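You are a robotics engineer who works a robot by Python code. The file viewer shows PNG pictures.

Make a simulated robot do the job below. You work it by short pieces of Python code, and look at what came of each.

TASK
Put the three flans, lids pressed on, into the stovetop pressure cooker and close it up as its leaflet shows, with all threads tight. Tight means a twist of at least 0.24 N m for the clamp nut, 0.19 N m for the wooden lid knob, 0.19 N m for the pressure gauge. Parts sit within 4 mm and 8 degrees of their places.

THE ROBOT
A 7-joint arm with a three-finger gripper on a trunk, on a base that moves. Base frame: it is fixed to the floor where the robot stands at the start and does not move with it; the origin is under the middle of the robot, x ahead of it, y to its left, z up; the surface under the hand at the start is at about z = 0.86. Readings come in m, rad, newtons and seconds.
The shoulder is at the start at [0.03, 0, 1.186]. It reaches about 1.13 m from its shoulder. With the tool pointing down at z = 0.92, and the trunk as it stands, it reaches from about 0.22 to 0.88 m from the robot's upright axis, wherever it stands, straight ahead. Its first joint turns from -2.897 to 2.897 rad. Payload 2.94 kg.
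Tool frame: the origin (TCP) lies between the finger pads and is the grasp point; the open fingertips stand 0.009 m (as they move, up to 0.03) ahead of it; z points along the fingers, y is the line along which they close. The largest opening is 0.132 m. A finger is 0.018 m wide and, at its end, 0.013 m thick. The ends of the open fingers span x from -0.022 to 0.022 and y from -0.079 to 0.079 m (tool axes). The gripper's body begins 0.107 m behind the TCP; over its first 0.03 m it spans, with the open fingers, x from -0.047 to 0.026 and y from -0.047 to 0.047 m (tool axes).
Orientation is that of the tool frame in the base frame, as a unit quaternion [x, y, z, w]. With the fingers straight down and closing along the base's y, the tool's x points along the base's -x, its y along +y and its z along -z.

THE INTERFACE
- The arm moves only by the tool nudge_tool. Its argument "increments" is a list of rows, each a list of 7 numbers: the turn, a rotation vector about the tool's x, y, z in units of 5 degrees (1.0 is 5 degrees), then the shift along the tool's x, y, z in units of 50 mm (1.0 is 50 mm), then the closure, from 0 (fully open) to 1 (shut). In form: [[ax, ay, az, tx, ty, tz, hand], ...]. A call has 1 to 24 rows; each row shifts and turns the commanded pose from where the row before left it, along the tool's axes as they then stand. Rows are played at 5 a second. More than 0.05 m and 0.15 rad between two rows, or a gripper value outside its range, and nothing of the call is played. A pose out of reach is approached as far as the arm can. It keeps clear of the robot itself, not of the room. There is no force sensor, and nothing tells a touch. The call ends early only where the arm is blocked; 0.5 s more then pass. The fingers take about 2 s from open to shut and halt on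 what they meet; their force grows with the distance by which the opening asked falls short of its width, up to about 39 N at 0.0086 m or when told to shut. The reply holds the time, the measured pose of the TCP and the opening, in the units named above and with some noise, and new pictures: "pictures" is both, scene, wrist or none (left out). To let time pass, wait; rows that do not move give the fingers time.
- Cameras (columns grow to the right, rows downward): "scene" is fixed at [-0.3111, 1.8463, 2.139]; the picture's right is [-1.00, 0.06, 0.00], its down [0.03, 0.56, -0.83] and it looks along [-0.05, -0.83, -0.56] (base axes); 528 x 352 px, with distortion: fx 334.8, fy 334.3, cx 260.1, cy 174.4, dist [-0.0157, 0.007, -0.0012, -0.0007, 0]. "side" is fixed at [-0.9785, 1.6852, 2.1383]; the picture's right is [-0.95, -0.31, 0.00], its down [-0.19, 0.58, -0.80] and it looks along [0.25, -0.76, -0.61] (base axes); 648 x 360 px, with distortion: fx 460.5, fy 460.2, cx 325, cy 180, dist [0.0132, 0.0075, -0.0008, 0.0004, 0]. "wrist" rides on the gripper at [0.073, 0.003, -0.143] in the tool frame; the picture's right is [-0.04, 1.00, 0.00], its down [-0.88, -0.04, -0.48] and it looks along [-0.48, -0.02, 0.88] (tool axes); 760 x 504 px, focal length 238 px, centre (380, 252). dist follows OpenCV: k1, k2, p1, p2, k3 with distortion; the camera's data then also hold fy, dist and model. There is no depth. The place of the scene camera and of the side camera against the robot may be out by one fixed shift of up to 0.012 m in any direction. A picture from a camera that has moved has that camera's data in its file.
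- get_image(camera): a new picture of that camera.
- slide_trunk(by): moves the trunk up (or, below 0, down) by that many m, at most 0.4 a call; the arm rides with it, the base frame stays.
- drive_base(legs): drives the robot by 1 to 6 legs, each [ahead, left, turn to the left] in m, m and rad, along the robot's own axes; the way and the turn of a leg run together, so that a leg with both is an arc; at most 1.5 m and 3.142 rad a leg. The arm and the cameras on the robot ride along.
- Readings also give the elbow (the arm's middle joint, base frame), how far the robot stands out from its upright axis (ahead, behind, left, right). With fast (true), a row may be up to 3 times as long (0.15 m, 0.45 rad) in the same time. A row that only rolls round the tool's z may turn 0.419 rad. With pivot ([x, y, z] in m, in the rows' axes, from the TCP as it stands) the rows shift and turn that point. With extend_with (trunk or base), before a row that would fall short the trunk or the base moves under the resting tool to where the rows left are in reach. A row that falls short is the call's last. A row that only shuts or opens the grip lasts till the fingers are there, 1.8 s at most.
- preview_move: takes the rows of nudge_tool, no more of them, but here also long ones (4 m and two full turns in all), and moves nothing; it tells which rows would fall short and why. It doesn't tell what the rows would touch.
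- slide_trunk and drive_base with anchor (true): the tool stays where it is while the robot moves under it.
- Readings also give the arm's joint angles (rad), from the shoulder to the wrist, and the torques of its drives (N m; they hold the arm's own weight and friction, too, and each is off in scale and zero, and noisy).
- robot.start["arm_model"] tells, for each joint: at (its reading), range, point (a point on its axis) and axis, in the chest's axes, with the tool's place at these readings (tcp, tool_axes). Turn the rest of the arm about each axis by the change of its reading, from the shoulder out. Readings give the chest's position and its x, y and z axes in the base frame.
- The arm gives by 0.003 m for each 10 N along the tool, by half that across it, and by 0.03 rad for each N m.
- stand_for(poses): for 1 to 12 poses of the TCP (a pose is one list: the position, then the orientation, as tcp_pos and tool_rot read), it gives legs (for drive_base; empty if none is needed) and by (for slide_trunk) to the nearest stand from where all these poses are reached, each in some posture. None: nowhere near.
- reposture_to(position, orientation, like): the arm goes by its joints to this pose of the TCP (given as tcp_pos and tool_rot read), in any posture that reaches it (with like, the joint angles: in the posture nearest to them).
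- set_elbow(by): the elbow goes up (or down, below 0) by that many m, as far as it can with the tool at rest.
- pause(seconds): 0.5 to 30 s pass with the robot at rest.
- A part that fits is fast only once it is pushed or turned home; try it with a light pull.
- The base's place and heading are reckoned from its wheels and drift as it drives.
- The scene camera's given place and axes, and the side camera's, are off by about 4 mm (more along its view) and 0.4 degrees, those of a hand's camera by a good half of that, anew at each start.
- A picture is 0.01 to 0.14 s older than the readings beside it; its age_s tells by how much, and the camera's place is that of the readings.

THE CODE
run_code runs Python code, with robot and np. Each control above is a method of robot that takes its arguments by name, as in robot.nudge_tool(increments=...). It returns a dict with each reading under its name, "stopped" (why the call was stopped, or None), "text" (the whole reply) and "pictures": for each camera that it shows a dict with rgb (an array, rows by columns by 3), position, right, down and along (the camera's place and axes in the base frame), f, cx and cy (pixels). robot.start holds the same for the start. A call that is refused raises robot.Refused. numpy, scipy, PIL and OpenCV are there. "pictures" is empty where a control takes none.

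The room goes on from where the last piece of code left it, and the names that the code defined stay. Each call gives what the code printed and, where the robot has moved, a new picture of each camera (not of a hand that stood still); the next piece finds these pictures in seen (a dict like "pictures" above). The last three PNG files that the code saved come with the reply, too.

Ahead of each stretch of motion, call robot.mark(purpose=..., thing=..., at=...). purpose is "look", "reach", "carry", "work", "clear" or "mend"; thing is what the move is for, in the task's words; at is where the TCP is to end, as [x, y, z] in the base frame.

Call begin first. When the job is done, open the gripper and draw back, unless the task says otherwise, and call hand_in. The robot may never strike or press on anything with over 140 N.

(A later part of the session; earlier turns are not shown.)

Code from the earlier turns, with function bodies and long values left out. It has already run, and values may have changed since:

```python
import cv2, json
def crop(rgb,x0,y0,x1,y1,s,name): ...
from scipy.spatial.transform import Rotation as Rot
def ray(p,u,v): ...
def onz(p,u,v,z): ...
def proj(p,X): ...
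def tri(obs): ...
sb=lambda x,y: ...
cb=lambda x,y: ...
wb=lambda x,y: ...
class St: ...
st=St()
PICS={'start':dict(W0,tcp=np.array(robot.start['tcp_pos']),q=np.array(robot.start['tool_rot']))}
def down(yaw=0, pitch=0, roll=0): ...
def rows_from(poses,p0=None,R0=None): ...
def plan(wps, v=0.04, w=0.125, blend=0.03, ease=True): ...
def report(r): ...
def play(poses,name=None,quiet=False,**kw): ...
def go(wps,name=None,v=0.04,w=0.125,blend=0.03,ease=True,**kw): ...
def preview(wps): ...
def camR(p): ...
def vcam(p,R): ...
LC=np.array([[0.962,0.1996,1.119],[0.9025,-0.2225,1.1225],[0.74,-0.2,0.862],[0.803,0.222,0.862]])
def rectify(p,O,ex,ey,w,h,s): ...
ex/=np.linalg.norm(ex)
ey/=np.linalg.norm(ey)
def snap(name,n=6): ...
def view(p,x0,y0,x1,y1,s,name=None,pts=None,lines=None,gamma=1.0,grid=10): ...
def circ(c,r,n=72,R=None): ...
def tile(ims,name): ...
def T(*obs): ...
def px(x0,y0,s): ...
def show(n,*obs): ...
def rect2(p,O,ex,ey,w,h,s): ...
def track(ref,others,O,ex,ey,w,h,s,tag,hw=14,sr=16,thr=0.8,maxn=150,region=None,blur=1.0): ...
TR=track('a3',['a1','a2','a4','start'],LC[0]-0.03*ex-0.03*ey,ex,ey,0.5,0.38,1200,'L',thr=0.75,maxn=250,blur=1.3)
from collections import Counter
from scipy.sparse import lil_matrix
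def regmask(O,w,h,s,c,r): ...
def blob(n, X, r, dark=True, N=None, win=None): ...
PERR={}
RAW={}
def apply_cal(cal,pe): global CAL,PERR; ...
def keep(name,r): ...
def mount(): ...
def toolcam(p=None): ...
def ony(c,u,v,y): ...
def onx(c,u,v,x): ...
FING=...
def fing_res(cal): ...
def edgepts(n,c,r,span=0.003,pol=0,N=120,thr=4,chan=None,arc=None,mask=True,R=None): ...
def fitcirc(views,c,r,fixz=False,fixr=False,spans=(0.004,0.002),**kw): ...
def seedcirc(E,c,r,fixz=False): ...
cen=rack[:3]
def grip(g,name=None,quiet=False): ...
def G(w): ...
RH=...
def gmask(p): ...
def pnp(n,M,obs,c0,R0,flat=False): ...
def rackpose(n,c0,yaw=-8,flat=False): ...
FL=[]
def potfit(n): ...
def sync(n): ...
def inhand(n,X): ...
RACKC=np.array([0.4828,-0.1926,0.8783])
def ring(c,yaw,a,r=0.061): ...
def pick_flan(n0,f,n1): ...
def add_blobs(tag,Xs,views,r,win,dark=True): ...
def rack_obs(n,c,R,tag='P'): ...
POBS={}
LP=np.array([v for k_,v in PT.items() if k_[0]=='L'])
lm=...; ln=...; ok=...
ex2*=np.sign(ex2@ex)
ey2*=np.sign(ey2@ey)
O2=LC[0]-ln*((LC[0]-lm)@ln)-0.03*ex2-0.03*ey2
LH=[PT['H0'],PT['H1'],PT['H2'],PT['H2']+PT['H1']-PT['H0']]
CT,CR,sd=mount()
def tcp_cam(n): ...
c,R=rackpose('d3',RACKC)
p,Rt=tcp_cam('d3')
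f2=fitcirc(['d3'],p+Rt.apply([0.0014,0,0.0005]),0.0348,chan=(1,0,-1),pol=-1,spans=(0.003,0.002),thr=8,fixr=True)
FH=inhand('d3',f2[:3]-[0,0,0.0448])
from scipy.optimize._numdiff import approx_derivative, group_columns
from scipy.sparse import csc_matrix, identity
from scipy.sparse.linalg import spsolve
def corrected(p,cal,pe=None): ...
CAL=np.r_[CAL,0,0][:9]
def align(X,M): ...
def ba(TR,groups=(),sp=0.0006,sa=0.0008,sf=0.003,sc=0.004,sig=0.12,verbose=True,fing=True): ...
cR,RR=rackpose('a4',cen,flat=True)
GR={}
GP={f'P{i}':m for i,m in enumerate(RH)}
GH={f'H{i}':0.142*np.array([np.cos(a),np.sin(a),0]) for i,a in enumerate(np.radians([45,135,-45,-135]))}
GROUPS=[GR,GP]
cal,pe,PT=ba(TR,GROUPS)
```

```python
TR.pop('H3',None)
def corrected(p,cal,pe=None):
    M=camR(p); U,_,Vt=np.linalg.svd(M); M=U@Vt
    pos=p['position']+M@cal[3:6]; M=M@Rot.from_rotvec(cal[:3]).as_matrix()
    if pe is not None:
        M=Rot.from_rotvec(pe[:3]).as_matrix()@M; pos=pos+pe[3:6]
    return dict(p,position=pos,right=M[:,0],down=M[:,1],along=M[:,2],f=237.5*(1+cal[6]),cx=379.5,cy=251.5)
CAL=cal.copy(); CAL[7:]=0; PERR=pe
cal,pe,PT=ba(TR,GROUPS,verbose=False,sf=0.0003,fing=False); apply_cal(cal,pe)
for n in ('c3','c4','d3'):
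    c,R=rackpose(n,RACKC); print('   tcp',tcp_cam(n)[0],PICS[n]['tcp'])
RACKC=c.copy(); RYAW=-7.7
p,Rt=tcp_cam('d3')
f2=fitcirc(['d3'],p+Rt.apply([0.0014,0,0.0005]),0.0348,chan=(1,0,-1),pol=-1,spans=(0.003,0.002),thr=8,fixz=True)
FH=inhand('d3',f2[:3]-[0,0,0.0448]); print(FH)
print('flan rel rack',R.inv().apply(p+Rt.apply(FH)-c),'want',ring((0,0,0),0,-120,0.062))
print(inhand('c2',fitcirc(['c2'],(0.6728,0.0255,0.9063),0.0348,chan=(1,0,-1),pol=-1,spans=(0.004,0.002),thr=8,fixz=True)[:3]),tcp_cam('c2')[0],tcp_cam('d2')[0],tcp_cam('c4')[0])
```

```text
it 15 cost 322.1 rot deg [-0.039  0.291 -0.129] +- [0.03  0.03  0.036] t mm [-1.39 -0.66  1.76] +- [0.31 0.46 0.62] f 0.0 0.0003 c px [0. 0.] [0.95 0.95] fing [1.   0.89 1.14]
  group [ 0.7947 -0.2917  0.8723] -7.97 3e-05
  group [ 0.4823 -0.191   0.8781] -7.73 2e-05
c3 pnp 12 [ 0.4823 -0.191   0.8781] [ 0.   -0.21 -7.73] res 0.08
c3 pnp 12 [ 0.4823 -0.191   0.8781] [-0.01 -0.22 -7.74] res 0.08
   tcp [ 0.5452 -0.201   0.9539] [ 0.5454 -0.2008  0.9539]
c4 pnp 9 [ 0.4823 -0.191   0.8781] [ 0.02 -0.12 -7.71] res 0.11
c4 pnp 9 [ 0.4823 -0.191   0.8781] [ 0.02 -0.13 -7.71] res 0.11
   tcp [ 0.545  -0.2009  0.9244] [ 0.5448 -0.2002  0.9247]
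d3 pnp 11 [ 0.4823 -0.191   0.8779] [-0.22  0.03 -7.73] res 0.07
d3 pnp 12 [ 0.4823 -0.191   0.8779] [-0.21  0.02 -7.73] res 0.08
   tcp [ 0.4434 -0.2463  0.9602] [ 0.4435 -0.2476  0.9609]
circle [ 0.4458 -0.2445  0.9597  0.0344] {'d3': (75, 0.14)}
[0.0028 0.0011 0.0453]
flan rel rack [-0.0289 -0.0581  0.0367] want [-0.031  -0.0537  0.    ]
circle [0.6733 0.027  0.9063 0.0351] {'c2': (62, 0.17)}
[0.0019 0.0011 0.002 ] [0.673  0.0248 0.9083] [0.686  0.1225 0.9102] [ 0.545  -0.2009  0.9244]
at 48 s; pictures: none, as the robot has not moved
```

```python
FH=np.array([0.0024,0.0011,0.0455])
def place_flan(n0,n1,a,c,R):
    sync(n0); tgt=ring(c,R.as_euler('xyz',degrees=True)[2],a,0.062)-st.R.apply(FH); print(tgt)
    go([(tgt+[0,0,0.016],),(tgt-[0,0,0.0007],)],n1,v=0.016,blend=0.005)
    c,R=rackpose(n1,c,flat=True); p,Rt=tcp_cam(n1); print(p, 'flan rel ring',R.inv().apply(p+Rt.apply(FH)-c)-ring((0,0,0),0,a,0.062))
    view(n1,260,100,520,330,5,'a.png',gamma=0.7,lines=[circ(ring(c,-7.7,a,0.062)+[0,0,0.004],0.0378),circ(p+Rt.apply(FH),0.036)])
    return c,R
c,R=place_flan('d3','d4',-120,c,R)
```

```text
[ 0.4422 -0.2415  0.9234]
t 49.2 tcp [0.4434, -0.2408, 0.9247] err mm [1.2 0.7 2. ] ang [ 0.    0.   -0.08] open 0.0714 stop None
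   q [0.532, 0.192, 0.616, 1.812, 0.003, 0.515, 1.578] tau [-0.08, -17.78, -22.58, -11.62, 0.09, -0.13, -0.11]
d4 pnp 9 [ 0.4827 -0.1904  0.8779] [ 0.   -0.   -7.65] res 0.81
d4 pnp 9 [ 0.4827 -0.1904  0.8779] [ 0.   -0.   -7.64] res 0.81
[ 0.4444 -0.2404  0.9232] flan rel ring [ 0.0018  0.0008 -0.0003]
at 49 s; pictures: scene, wrist, side, a.png
```

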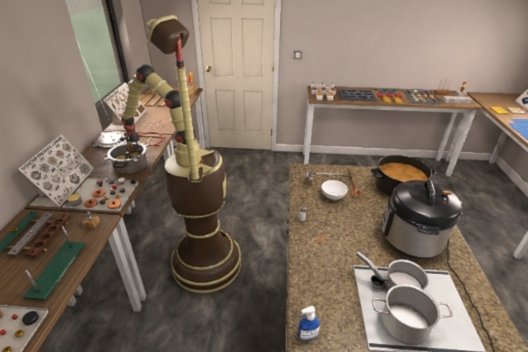

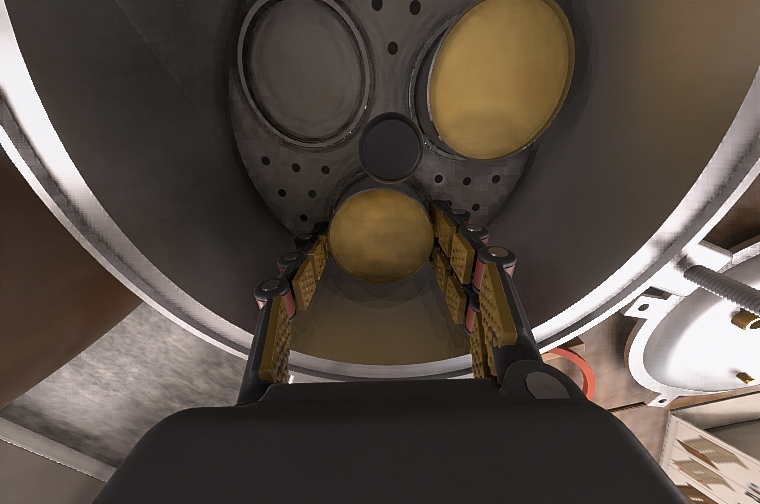

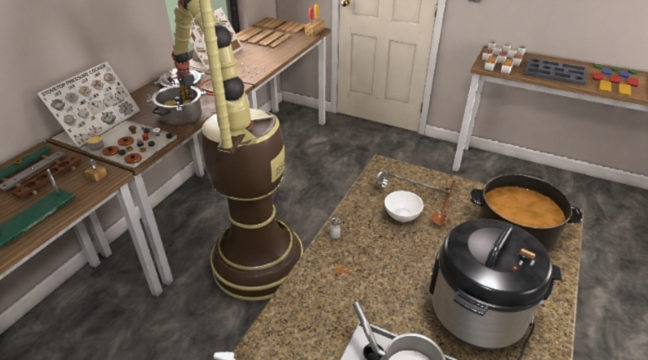

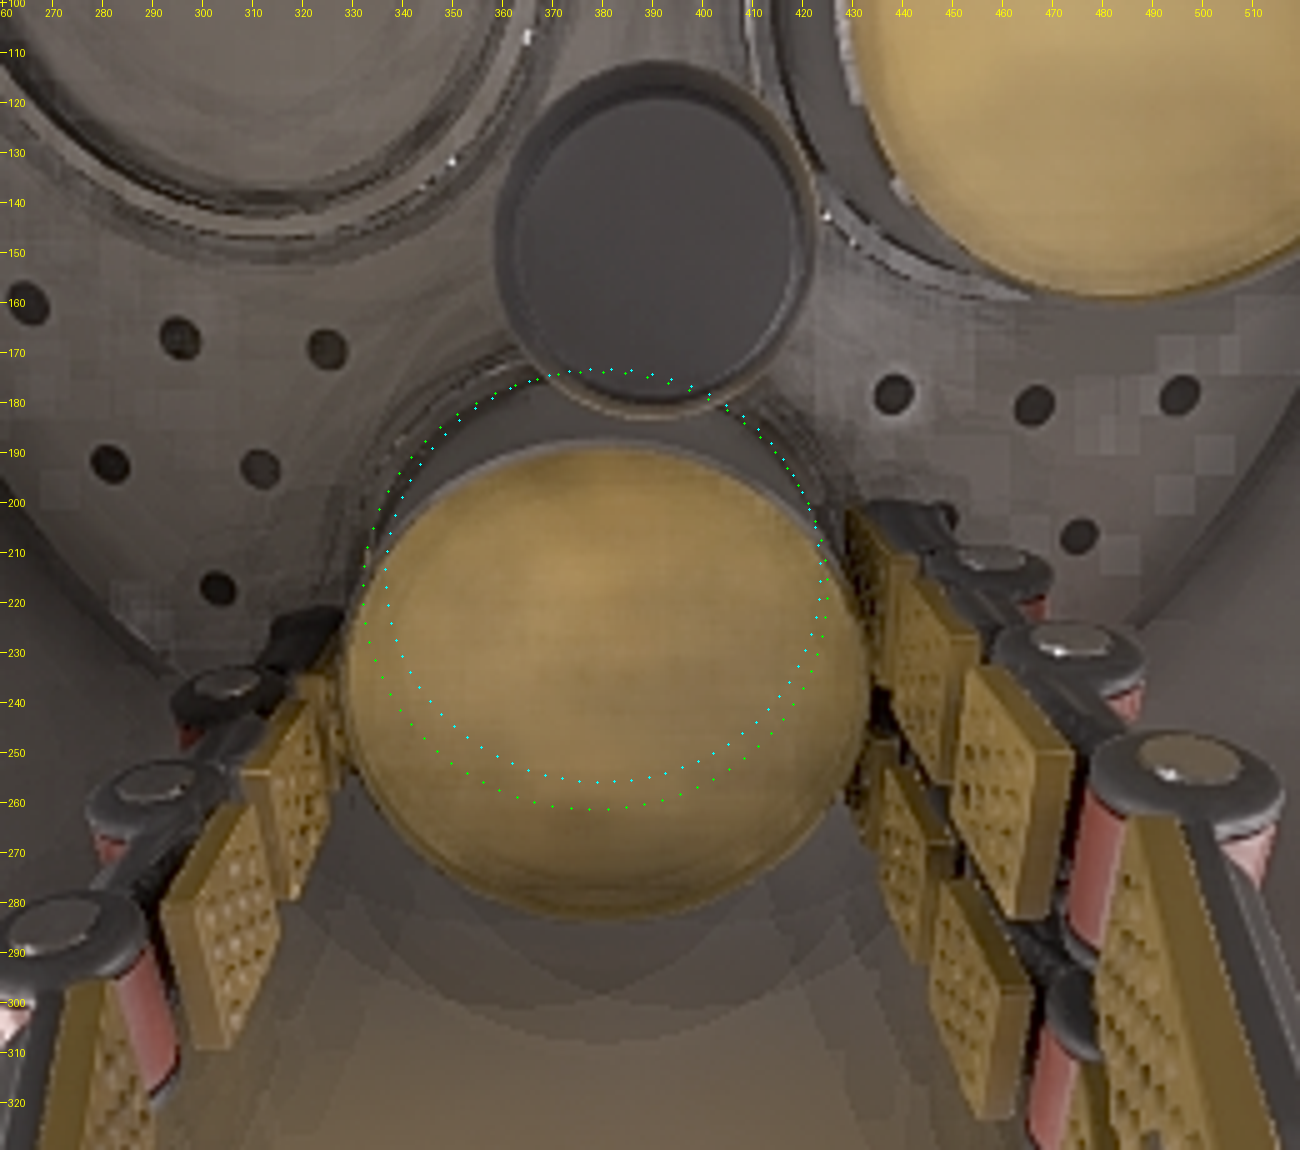

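```python
cum={'start':(0,0,0),'a':(0,0,0),'b':(-.2,1.3,2.3),'c1':(-.2,1.3,2.3),'c2':(-2.2,2.0,2.2),'c3':(-2.2,2,2.2),'c4':(-1.9,1.4,1.4),'d1':(-1.9,1.4,1.4),'d2':(-2.4,5.6,1.5),'d3':(-2.4,5.6,1.5),'d4':(-3.3,2.3,1.7)}
for n in PICS:
    cu=np.array(cum.get(n,cum.get(n[0]))); p,Rt=tcp_cam(n)
    print(n,'e mm',((p-RAW[n]['cmd_p'])*1e3+cu).round(1),'reading',((RAW[n]['tcp']-RAW[n]['cmd_p'])*1e3+cu).round(1),'ang',np.degrees((Rt*Rot.from_quat(RAW[n]['cmd_q']).inv()).as_rotvec()).round(2))
f=fitcirc(['d1','d2'],FL[2][:3],0.0348,chan=(1,0,-1),pol=-1,spans=(0.005,0.002),thr=8,fixz=True)
robot.mark(purpose='clear',thing='flan',at=[0.443,-0.241,1.06])
grip(G(0.081),quiet=True)
robot.mark(purpose='reach',thing='flan',at=[f[0],f[1],0.909])
p=st.p.copy()
go([((p[0],p[1],0.985),),((p[0]+0.003,p[1]+0.005,1.065),down(-119),G(0.083)),((f[0]-0.01,f[1]-0.02,1.05),down(-85),G(0.088)),((f[0],f[1],0.965),down(-82),G(0.088))],'e1',blend=0.04)
f=fitcirc(['e1'],(f[0],f[1],0.9063),0.0348,chan=(1,0,-1),pol=-1,spans=(0.005,0.002),thr=8,fixz=True); print(tcp_cam('e1')[0])
print(st.last['text'])
```

```text
start e mm [0.5 0.3 0.9] reading [0. 0. 0.] ang [ 0.02  0.05 -0.02]
a1 e mm [-0.   1.4  3.3] reading [-0.7  0.2  3.6] ang [ 0.    0.14 -0.06]
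a2 e mm [-0.2  2.   2.7] reading [-0.2  2.2  1.6] ang [-0.08 -0.06 -0.19]
a3 e mm [-1.4  0.8  2.3] reading [-1.1  1.4  2.3] ang [-0.25 -0.06 -0.03]
a4 e mm [0.3 0.7 2.2] reading [0.  1.  1.4] ang [-0.03  0.09  0.04]
b1 e mm [0.6 1.7 2.4] reading [0.1 3.1 1.1] ang [-0.19  0.21 -0.09]
b2 e mm [-2.1  2.2  1.9] reading [-1.   2.8  1.9] ang [-0.15 -0.08 -0.04]
b3 e mm [-0.4  0.2  5.2] reading [-0.5  0.3  5.5] ang [-0.12 -0.07 -0.07]
b4 e mm [-0.6  1.   3.4] reading [-1.   0.8  3.5] ang [-0.14 -0.1   0.05]
c1 e mm [-2.4  1.7  1.9] reading [-2.9  1.2  2.5] ang [-0.14  0.06  0.03]
c2 e mm [-2.   1.   1.5] reading [-3.4  0.2  2.1] ang [ 0.09  0.03 -0.01]
c3 e mm [-1.3  1.5  1.1] reading [-1.1  1.7  1.1] ang [-0.08 -0.05 -0.12]
c4 e mm [-2.   1.2  2.2] reading [-2.3  1.9  2.5] ang [-0.09 -0.09 -0.11]
d1 e mm [-2.   4.6  2.2] reading [-2.7  3.8  2.5] ang [ 0.05 -0.18 -0.09]
d2 e mm [-1.5  3.4  2.7] reading [-1.7  3.5  3.2] ang [-0.27 -0.15 -0.18]
d3 e mm [-3.3  2.3  1.7] reading [-3.2  1.   2.4] ang [-0.12 -0.04 -0.15]
d4 e mm [-1.1  3.4  2.1] reading [-2.1  3.   3.7] ang [-0.06 -0.12 -0.04]
circle [0.6998 0.2211 0.908  0.034 ] {'d1': (115, 0.22), 'd2': (84, 0.28)}
t 55.3 tcp [0.7012, 0.2202, 0.9656] err mm [ 1.4 -0.9  0.6] ang [-0.17  0.15 -0.05] open 0.0876 stop None
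   q [-0.316, 0.639, 0.368, 1.206, 0.0, 0.927, 1.747] tau [-0.87, -27.62, -28.22, -15.73, 0.26, -0.23, -0.16]
circle [0.701  0.2212 0.9063 0.0344] {'e1': (120, 0.08)}
[0.7027 0.2211 0.966 ]
clock: 55.3
tcp_pos: [0.7012, 0.2202, 0.9656]
tool_rot: [0.656, 0.754, -0.002, 0.0]
opening: 0.0876
joint angles: [-0.316, 0.639, 0.368, 1.206, 0.0, 0.927, 1.747]
joint torques: [-0.87, -27.62, -28.22, -15.73, 0.26, -0.23, -0.16]
elbow: [0.3585, 0.1049, 1.4575]
joints allow a turn about the tool's z of: [1.222, -4.712]
trunk travel left (down, up): [-0.252, 0.288]
robot x, y, heading: [0.0022, 0.0029, 0.002]
stands out: [0.769, 0.27, 0.316, 0.27]
chest position: [0.0081, 0.0036, 1.1887]
chest axes: [[1.0, 0.0, -0.0059], [0.0, 1.0, -0.0026], [0.0059, 0.0026, 1.0]]
at 55 s; pictures: scene, wrist, side
```

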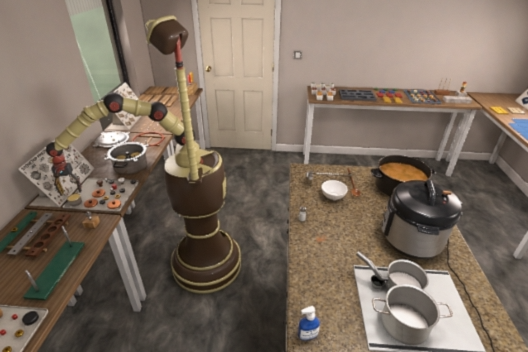

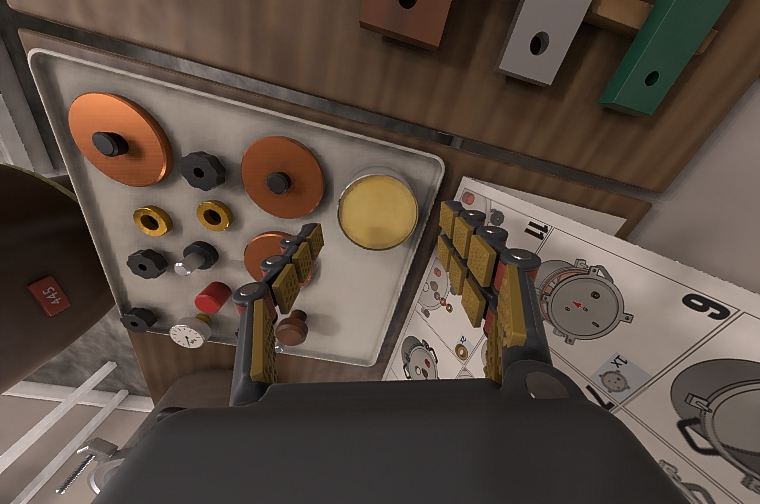

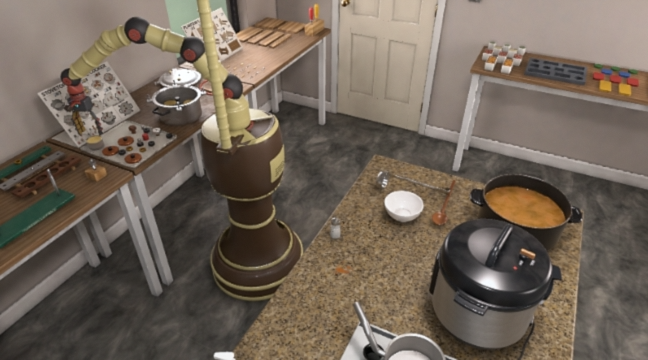

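```python
def sync(n,k=1.0):
    st.p=st.p+k*(tcp_cam(n)[0]-st.p)
def pick_flan(n0,f,n1):
    sync(n0,0.6)
    go([((f[0],f[1],0.945),),((f[0],f[1],0.909),None,G(0.084))],v=0.025)
    grip(G(0.066),n1)
    f2=fitcirc([n1],(f[0],f[1],0.9063),0.0348,chan=(1,0,-1),pol=-1,spans=(0.004,0.002),thr=8,fixr=True)
    FH=inhand(n1,(f2[0],f2[1],f2[2]-0.0450)); print('in hand',FH); return FH
FH=pick_flan('e1',f,'e2')
assert 0.069<st.last['opening']<0.074
Rp=down(-75); tgt=ring(RACKC,RYAW,120,0.062)-Rp.apply(FH); print(tgt)
robot.mark(purpose='carry',thing='flan',at=tgt.tolist())
p=st.p.copy()
go([((p[0]-0.002,p[1]-0.003,1.0),),((p[0]-0.02,p[1]-0.03,1.09),down(-81)),((tgt[0]+0.004,tgt[1]+0.006,1.09),Rp),((tgt[0],tgt[1],0.96),)],'e3',v=0.035,blend=0.045)
print(tcp_cam('e3')[0]); y=potfit('e3')
view('e3',130,0,630,380,3,'a.png',gamma=0.7,lines=[circ(y[:3],0.11),circ(ring(RACKC,-7.7,120,0.062)+[0,0,0.004],0.0378)],pts=RACKC+Rot.from_euler('z',-7.7,degrees=True).apply(RH),grid=20)
```

```text
t 56.5 tcp [0.7016, 0.2202, 0.908] err mm [ 0.6 -1.  -1. ] ang [-0.25  0.06  0.03] open 0.0839 stop None
   q [-0.318, 0.7, 0.401, 1.192, -0.005, 0.843, 1.752] tau [-0.76, -28.84, -27.31, -14.85, 0.24, -0.43, -0.08]
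t 57.7 tcp [0.7016, 0.2201, 0.9082] err mm [ 0.6 -1.1 -0.8] ang [0.16 0.01 0.03] open 0.0713 stop None
   q [-0.316, 0.7, 0.401, 1.194, 0.003, 0.841, 1.742] tau [-0.49, -27.79, -27.94, -15.69, 0.18, -0.6, -0.13]
circle [0.7018 0.2215 0.904  0.0348] {'e2': (56, 0.11)}
in hand [-0.0001  0.001   0.0498]
[ 0.4578 -0.1338  0.9277]
t 63.2 tcp [0.4561, -0.1364, 0.961] err mm [-1.7 -2.6  1. ] ang [ 0.07  0.09 -0.05] open 0.0713 stop None
   q [0.312, 0.061, 0.632, 1.885, 0.003, 0.564, 0.997] tau [-1.28, -17.13, -22.36, -12.48, 0.31, -0.31, -0.1]
[ 0.4558 -0.1349  0.9595]
circle [ 0.4811 -0.1895  0.978   0.11  ] {'e3': (58, 0.13)}
at 63 s; pictures: scene, wrist, side, a.png
```

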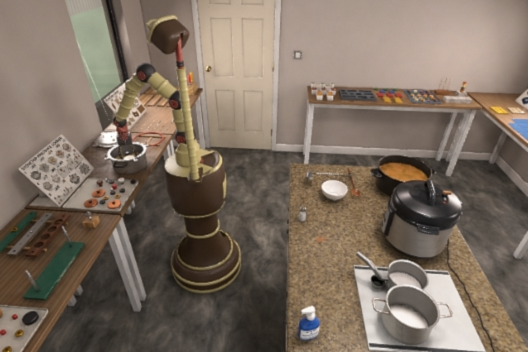

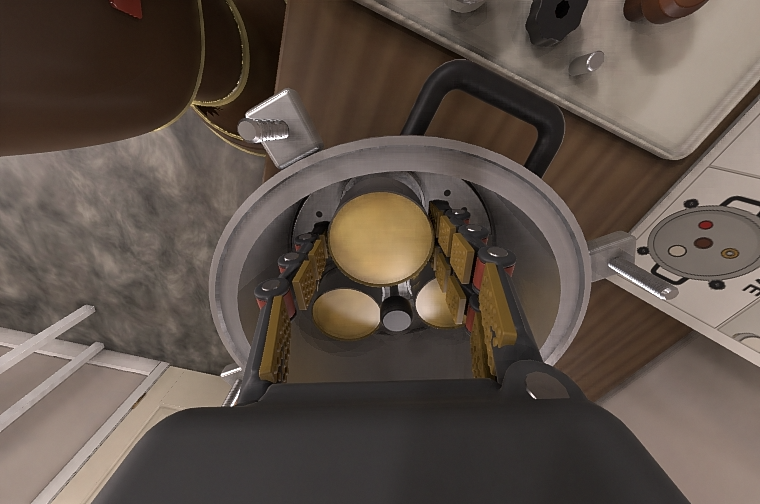

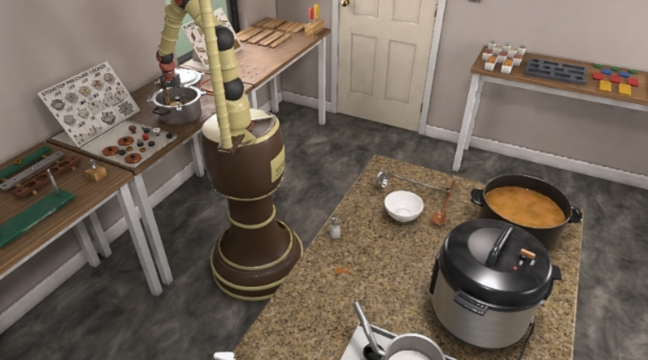

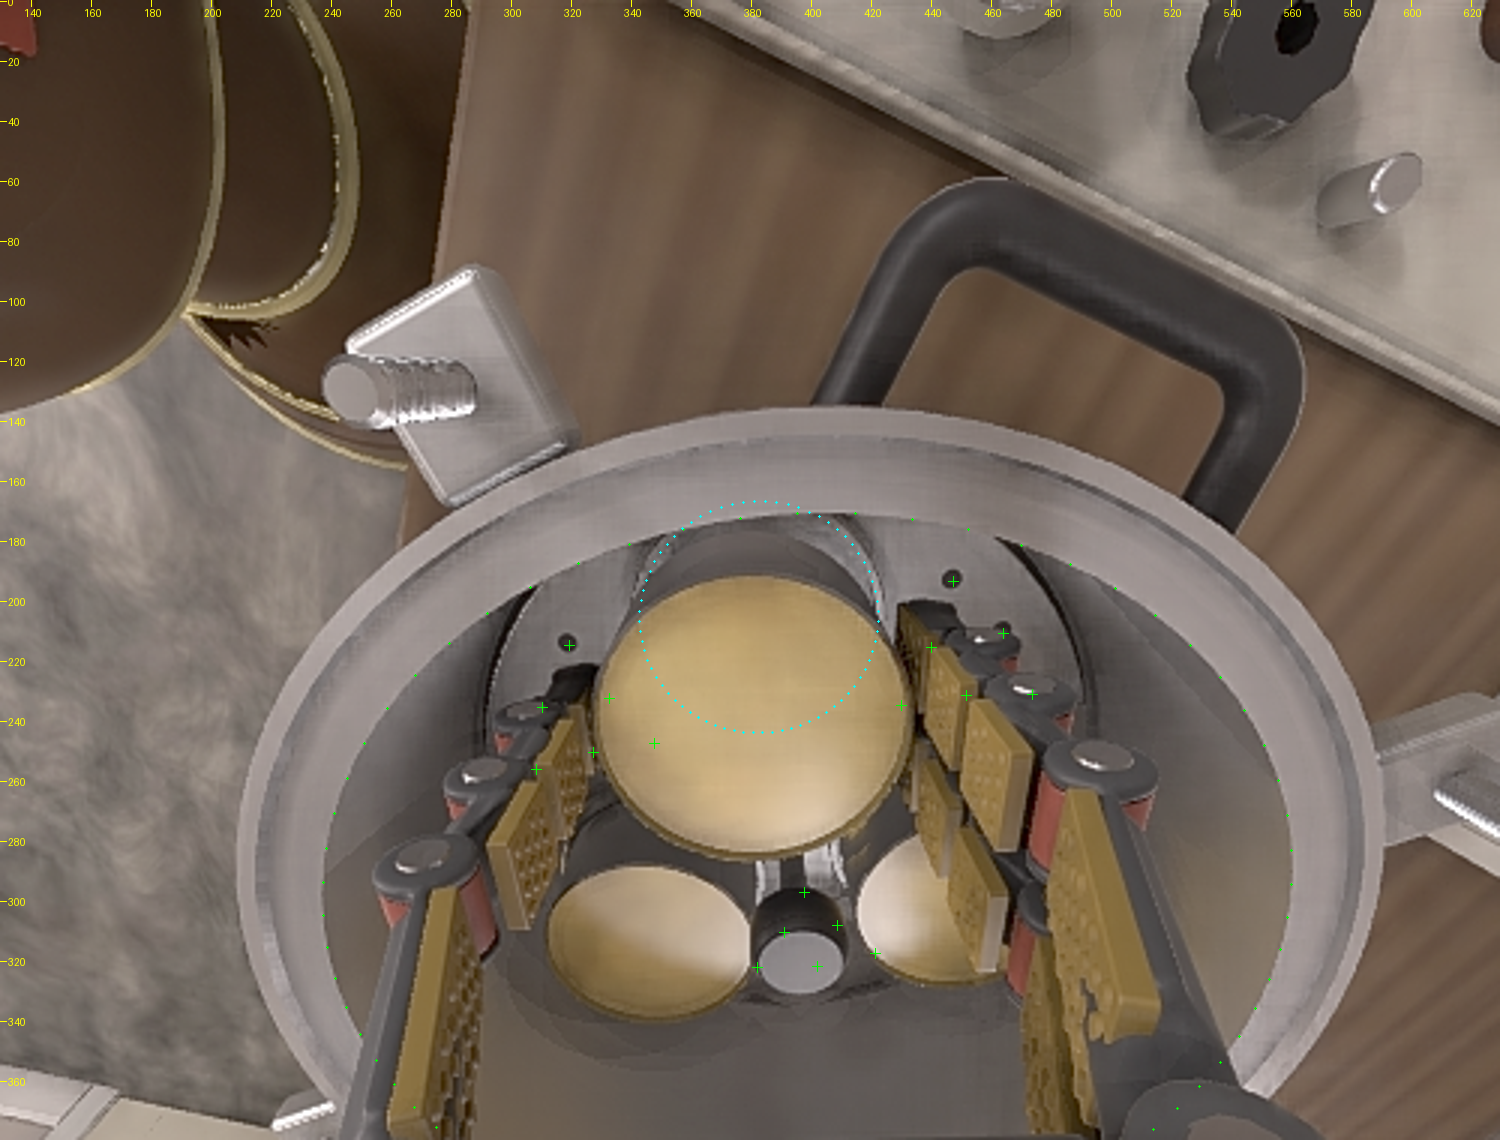

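```python
f2=fitcirc(['e2'],(f[0],f[1],0.9068),0.0348,chan=(1,0,-1),pol=-1,spans=(0.004,0.002),thr=8,fixz=True)
FH=inhand('e2',(f2[0],f2[1],0.862)); print(FH)
c=np.array([0.4816,-0.1901,0.878])
sync('e3',0.55); tgt=ring(c,-7.7,120,0.062)-st.R.apply([FH[0],FH[1],0.0458]); print(tgt)
go([(tgt+[0,0,0.016],),(tgt-[0,0,0.0005],)],'e4',v=0.016,blend=0.005)
y=potfit('e4'); p,Rt=tcp_cam('e4'); print(p,p+Rt.apply(FH)-ring((*y[:2],y[2]-0.1008),-7.7,120,0.062))
view('e4',260,120,520,360,5,'a.png',gamma=0.7)
```

```text
circle [0.7016 0.2229 0.9068 0.0341] {'e2': (56, 0.12)}
[0.0013 0.001  0.0468]
[ 0.4574 -0.1343  0.9238]
t 64.4 tcp [0.4583, -0.1349, 0.9222] err mm [ 0.9 -0.6 -1.1] ang [ 0.14  0.18 -0.21] open 0.0713 stop None
   q [0.307, 0.119, 0.672, 1.862, 0.005, 0.489, 1.0] tau [-1.09, -17.79, -22.78, -11.24, 0.32, -0.37, -0.18]
circle [ 0.4819 -0.1897  0.9791  0.11  ] {'e4': (61, 0.12)}
[ 0.4587 -0.1338  0.9237] [ 0.0008  0.0003 -0.0014]
at 64 s; pictures: scene, wrist, side, a.png
```

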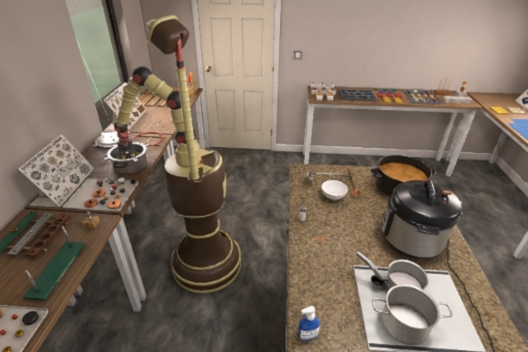

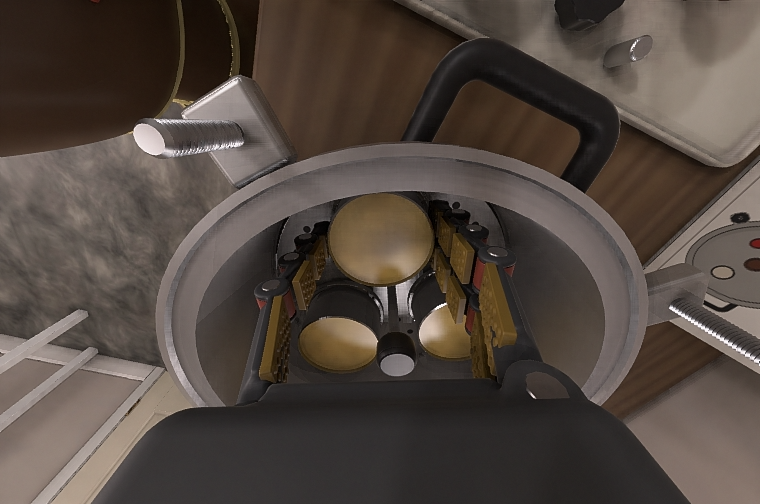

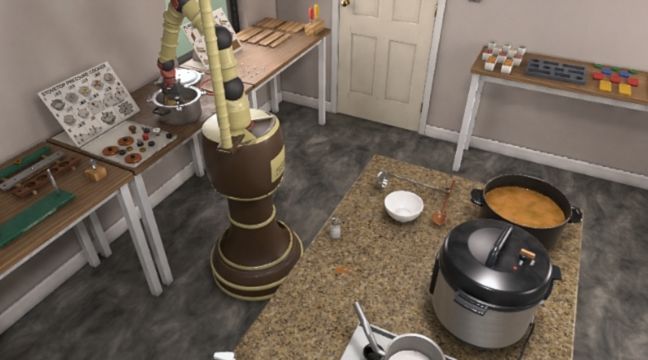

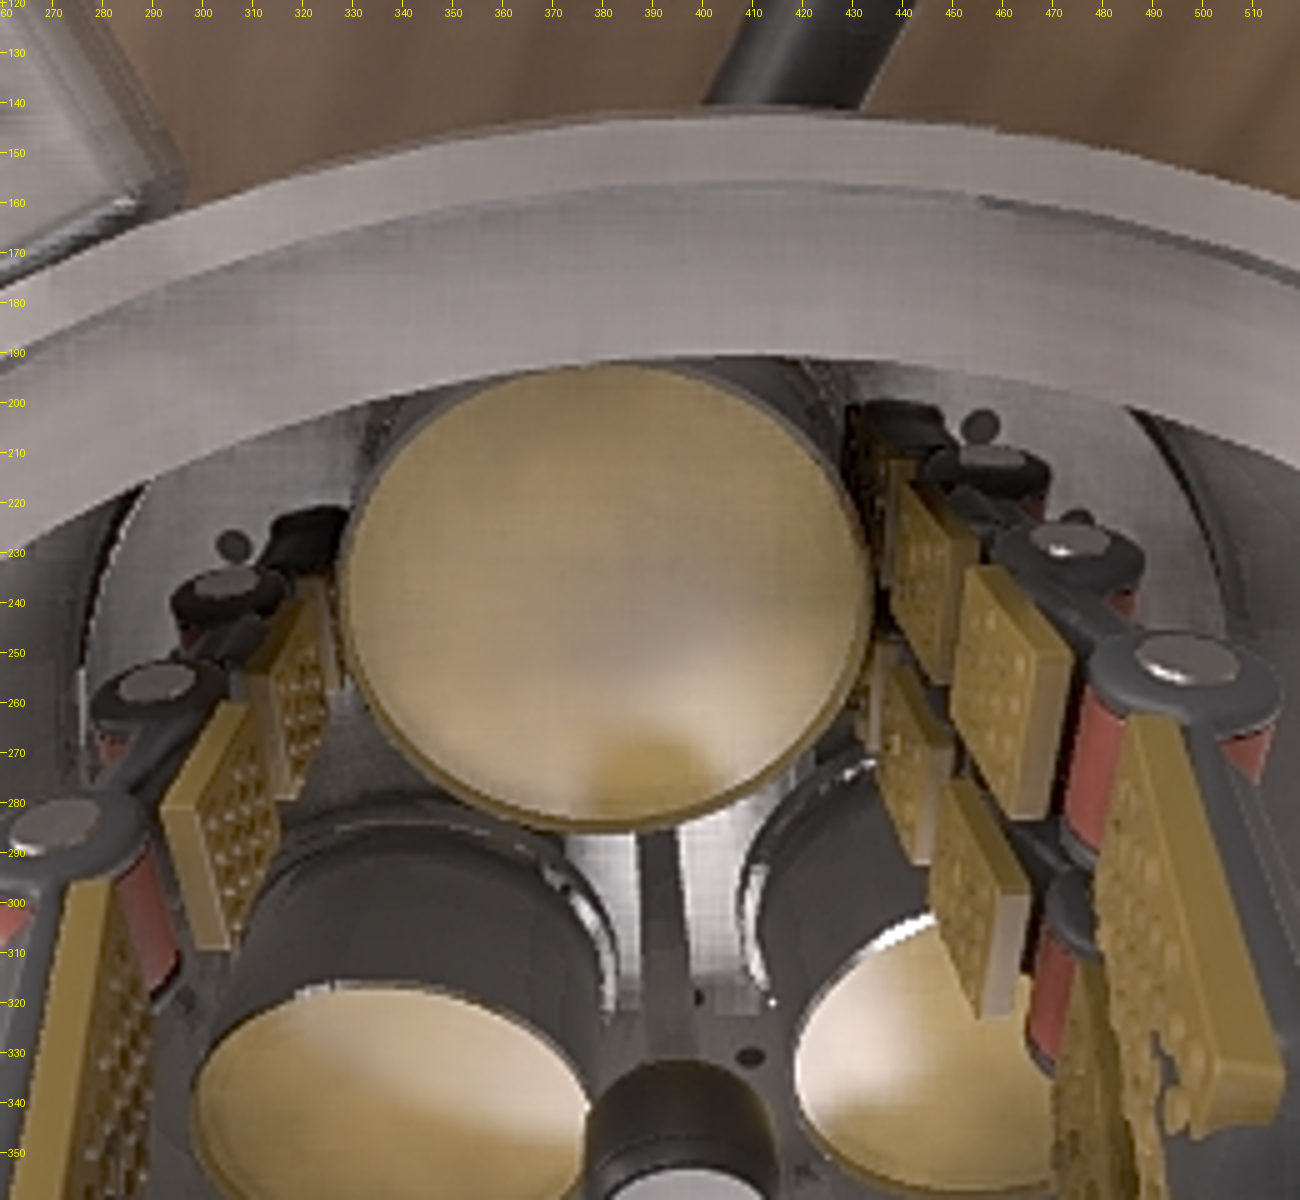

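```python
def extend(views,prefix='L',ref='a3',hw=12,sr=10,s=1200,thr=0.8,blur=1.3):
    I,M=rect2(PICS[ref],O2,ex2,ey2,0.5,0.38,s); I=cv2.GaussianBlur(I,(0,0),blur); nrm=np.cross(ex2,ey2)
    for n in views:
        J,K=rect2(PICS[n],O2,ex2,ey2,0.5,0.38,s); J=cv2.GaussianBlur(J,(0,0),blur); cnt=0
        for k_,ob in TR.items():
            if k_[0]!=prefix or any(o[0]==n for o in ob): continue
            o,d=ray(PICS[ref],*ob[0][1:]); X=o+d*((O2-o)@nrm)/(d@nrm); xf,yf=(X-O2)@ex2*s,(X-O2)@ey2*s; x,y=int(round(xf)),int(round(yf)); a=hw+sr
            if x-a<0 or y-a<0 or x+a>=J.shape[1] or y+a>=J.shape[0]: continue
            c=cv2.matchTemplate(J[y-a:y+a+1,x-a:x+a+1],I[y-hw:y+hw+1,x-hw:x+hw+1],cv2.TM_CCOEFF_NORMED)
            j,k=np.unravel_index(c.argmax(),c.shape)
            if c[j,k]<thr or j in(0,2*sr) or k in (0,2*sr) or not K[y+j-sr-hw:y+j-sr+hw+1,x+k-sr-hw:x+k-sr+hw+1].all(): continue
            dx=(c[j,k-1]-c[j,k+1])/(2*(c[j,k-1]-2*c[j,k]+c[j,k+1])); dy=(c[j-1,k]-c[j+1,k])/(2*(c[j-1,k]-2*c[j,k]+c[j+1,k]))
            ob.append((n,*proj(PICS[n],O2+(xf+k-sr+dx)/s*ex2+(yf+j-sr+dy)/s*ey2)[0])); cnt+=1
        print(n,cnt,end='; ')
extend(['e1','e2','e3','e4','b4','c4'])
c,R=rackpose('d4',RACKC); rack_obs('d4',c,R)
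for k_,v in POBS.items():
    if len(v)>1: TR[k_]=list(v.values())
cal,pe,PT=ba(TR,GROUPS,verbose=False,sf=0.0003,fing=False); apply_cal(cal,pe)
view('d1',70,0,370,300,5,'a.png')
view('e1',50,70,350,360,5,'b.png')
view('c2',0,0,400,240,4,'c.png')
```

```text
e1 6; e2 2; e3 8; e4 2; b4 21; c4 13; d4 pnp 9 [ 0.4825 -0.1904  0.8769] [-0.24  0.04 -7.65] res 0.09
d4 pnp 9 [ 0.4825 -0.1904  0.8769] [-0.25  0.05 -7.65] res 0.08
it 11 cost 399.3 rot deg [-0.036  0.285 -0.101] +- [0.028 0.027 0.032] t mm [-1.37 -0.58  1.75] +- [0.26 0.43 0.6 ] f 0.0001 0.0003 c px [0. 0.] [0.95 0.95] fing [1.01 0.88 1.1 ]
  group [ 0.7947 -0.2917  0.8722] -7.99 3e-05
  group [ 0.4823 -0.1909  0.878 ] -7.74 3e-05
at 64 s; pictures: a.png, b.png, c.png
```

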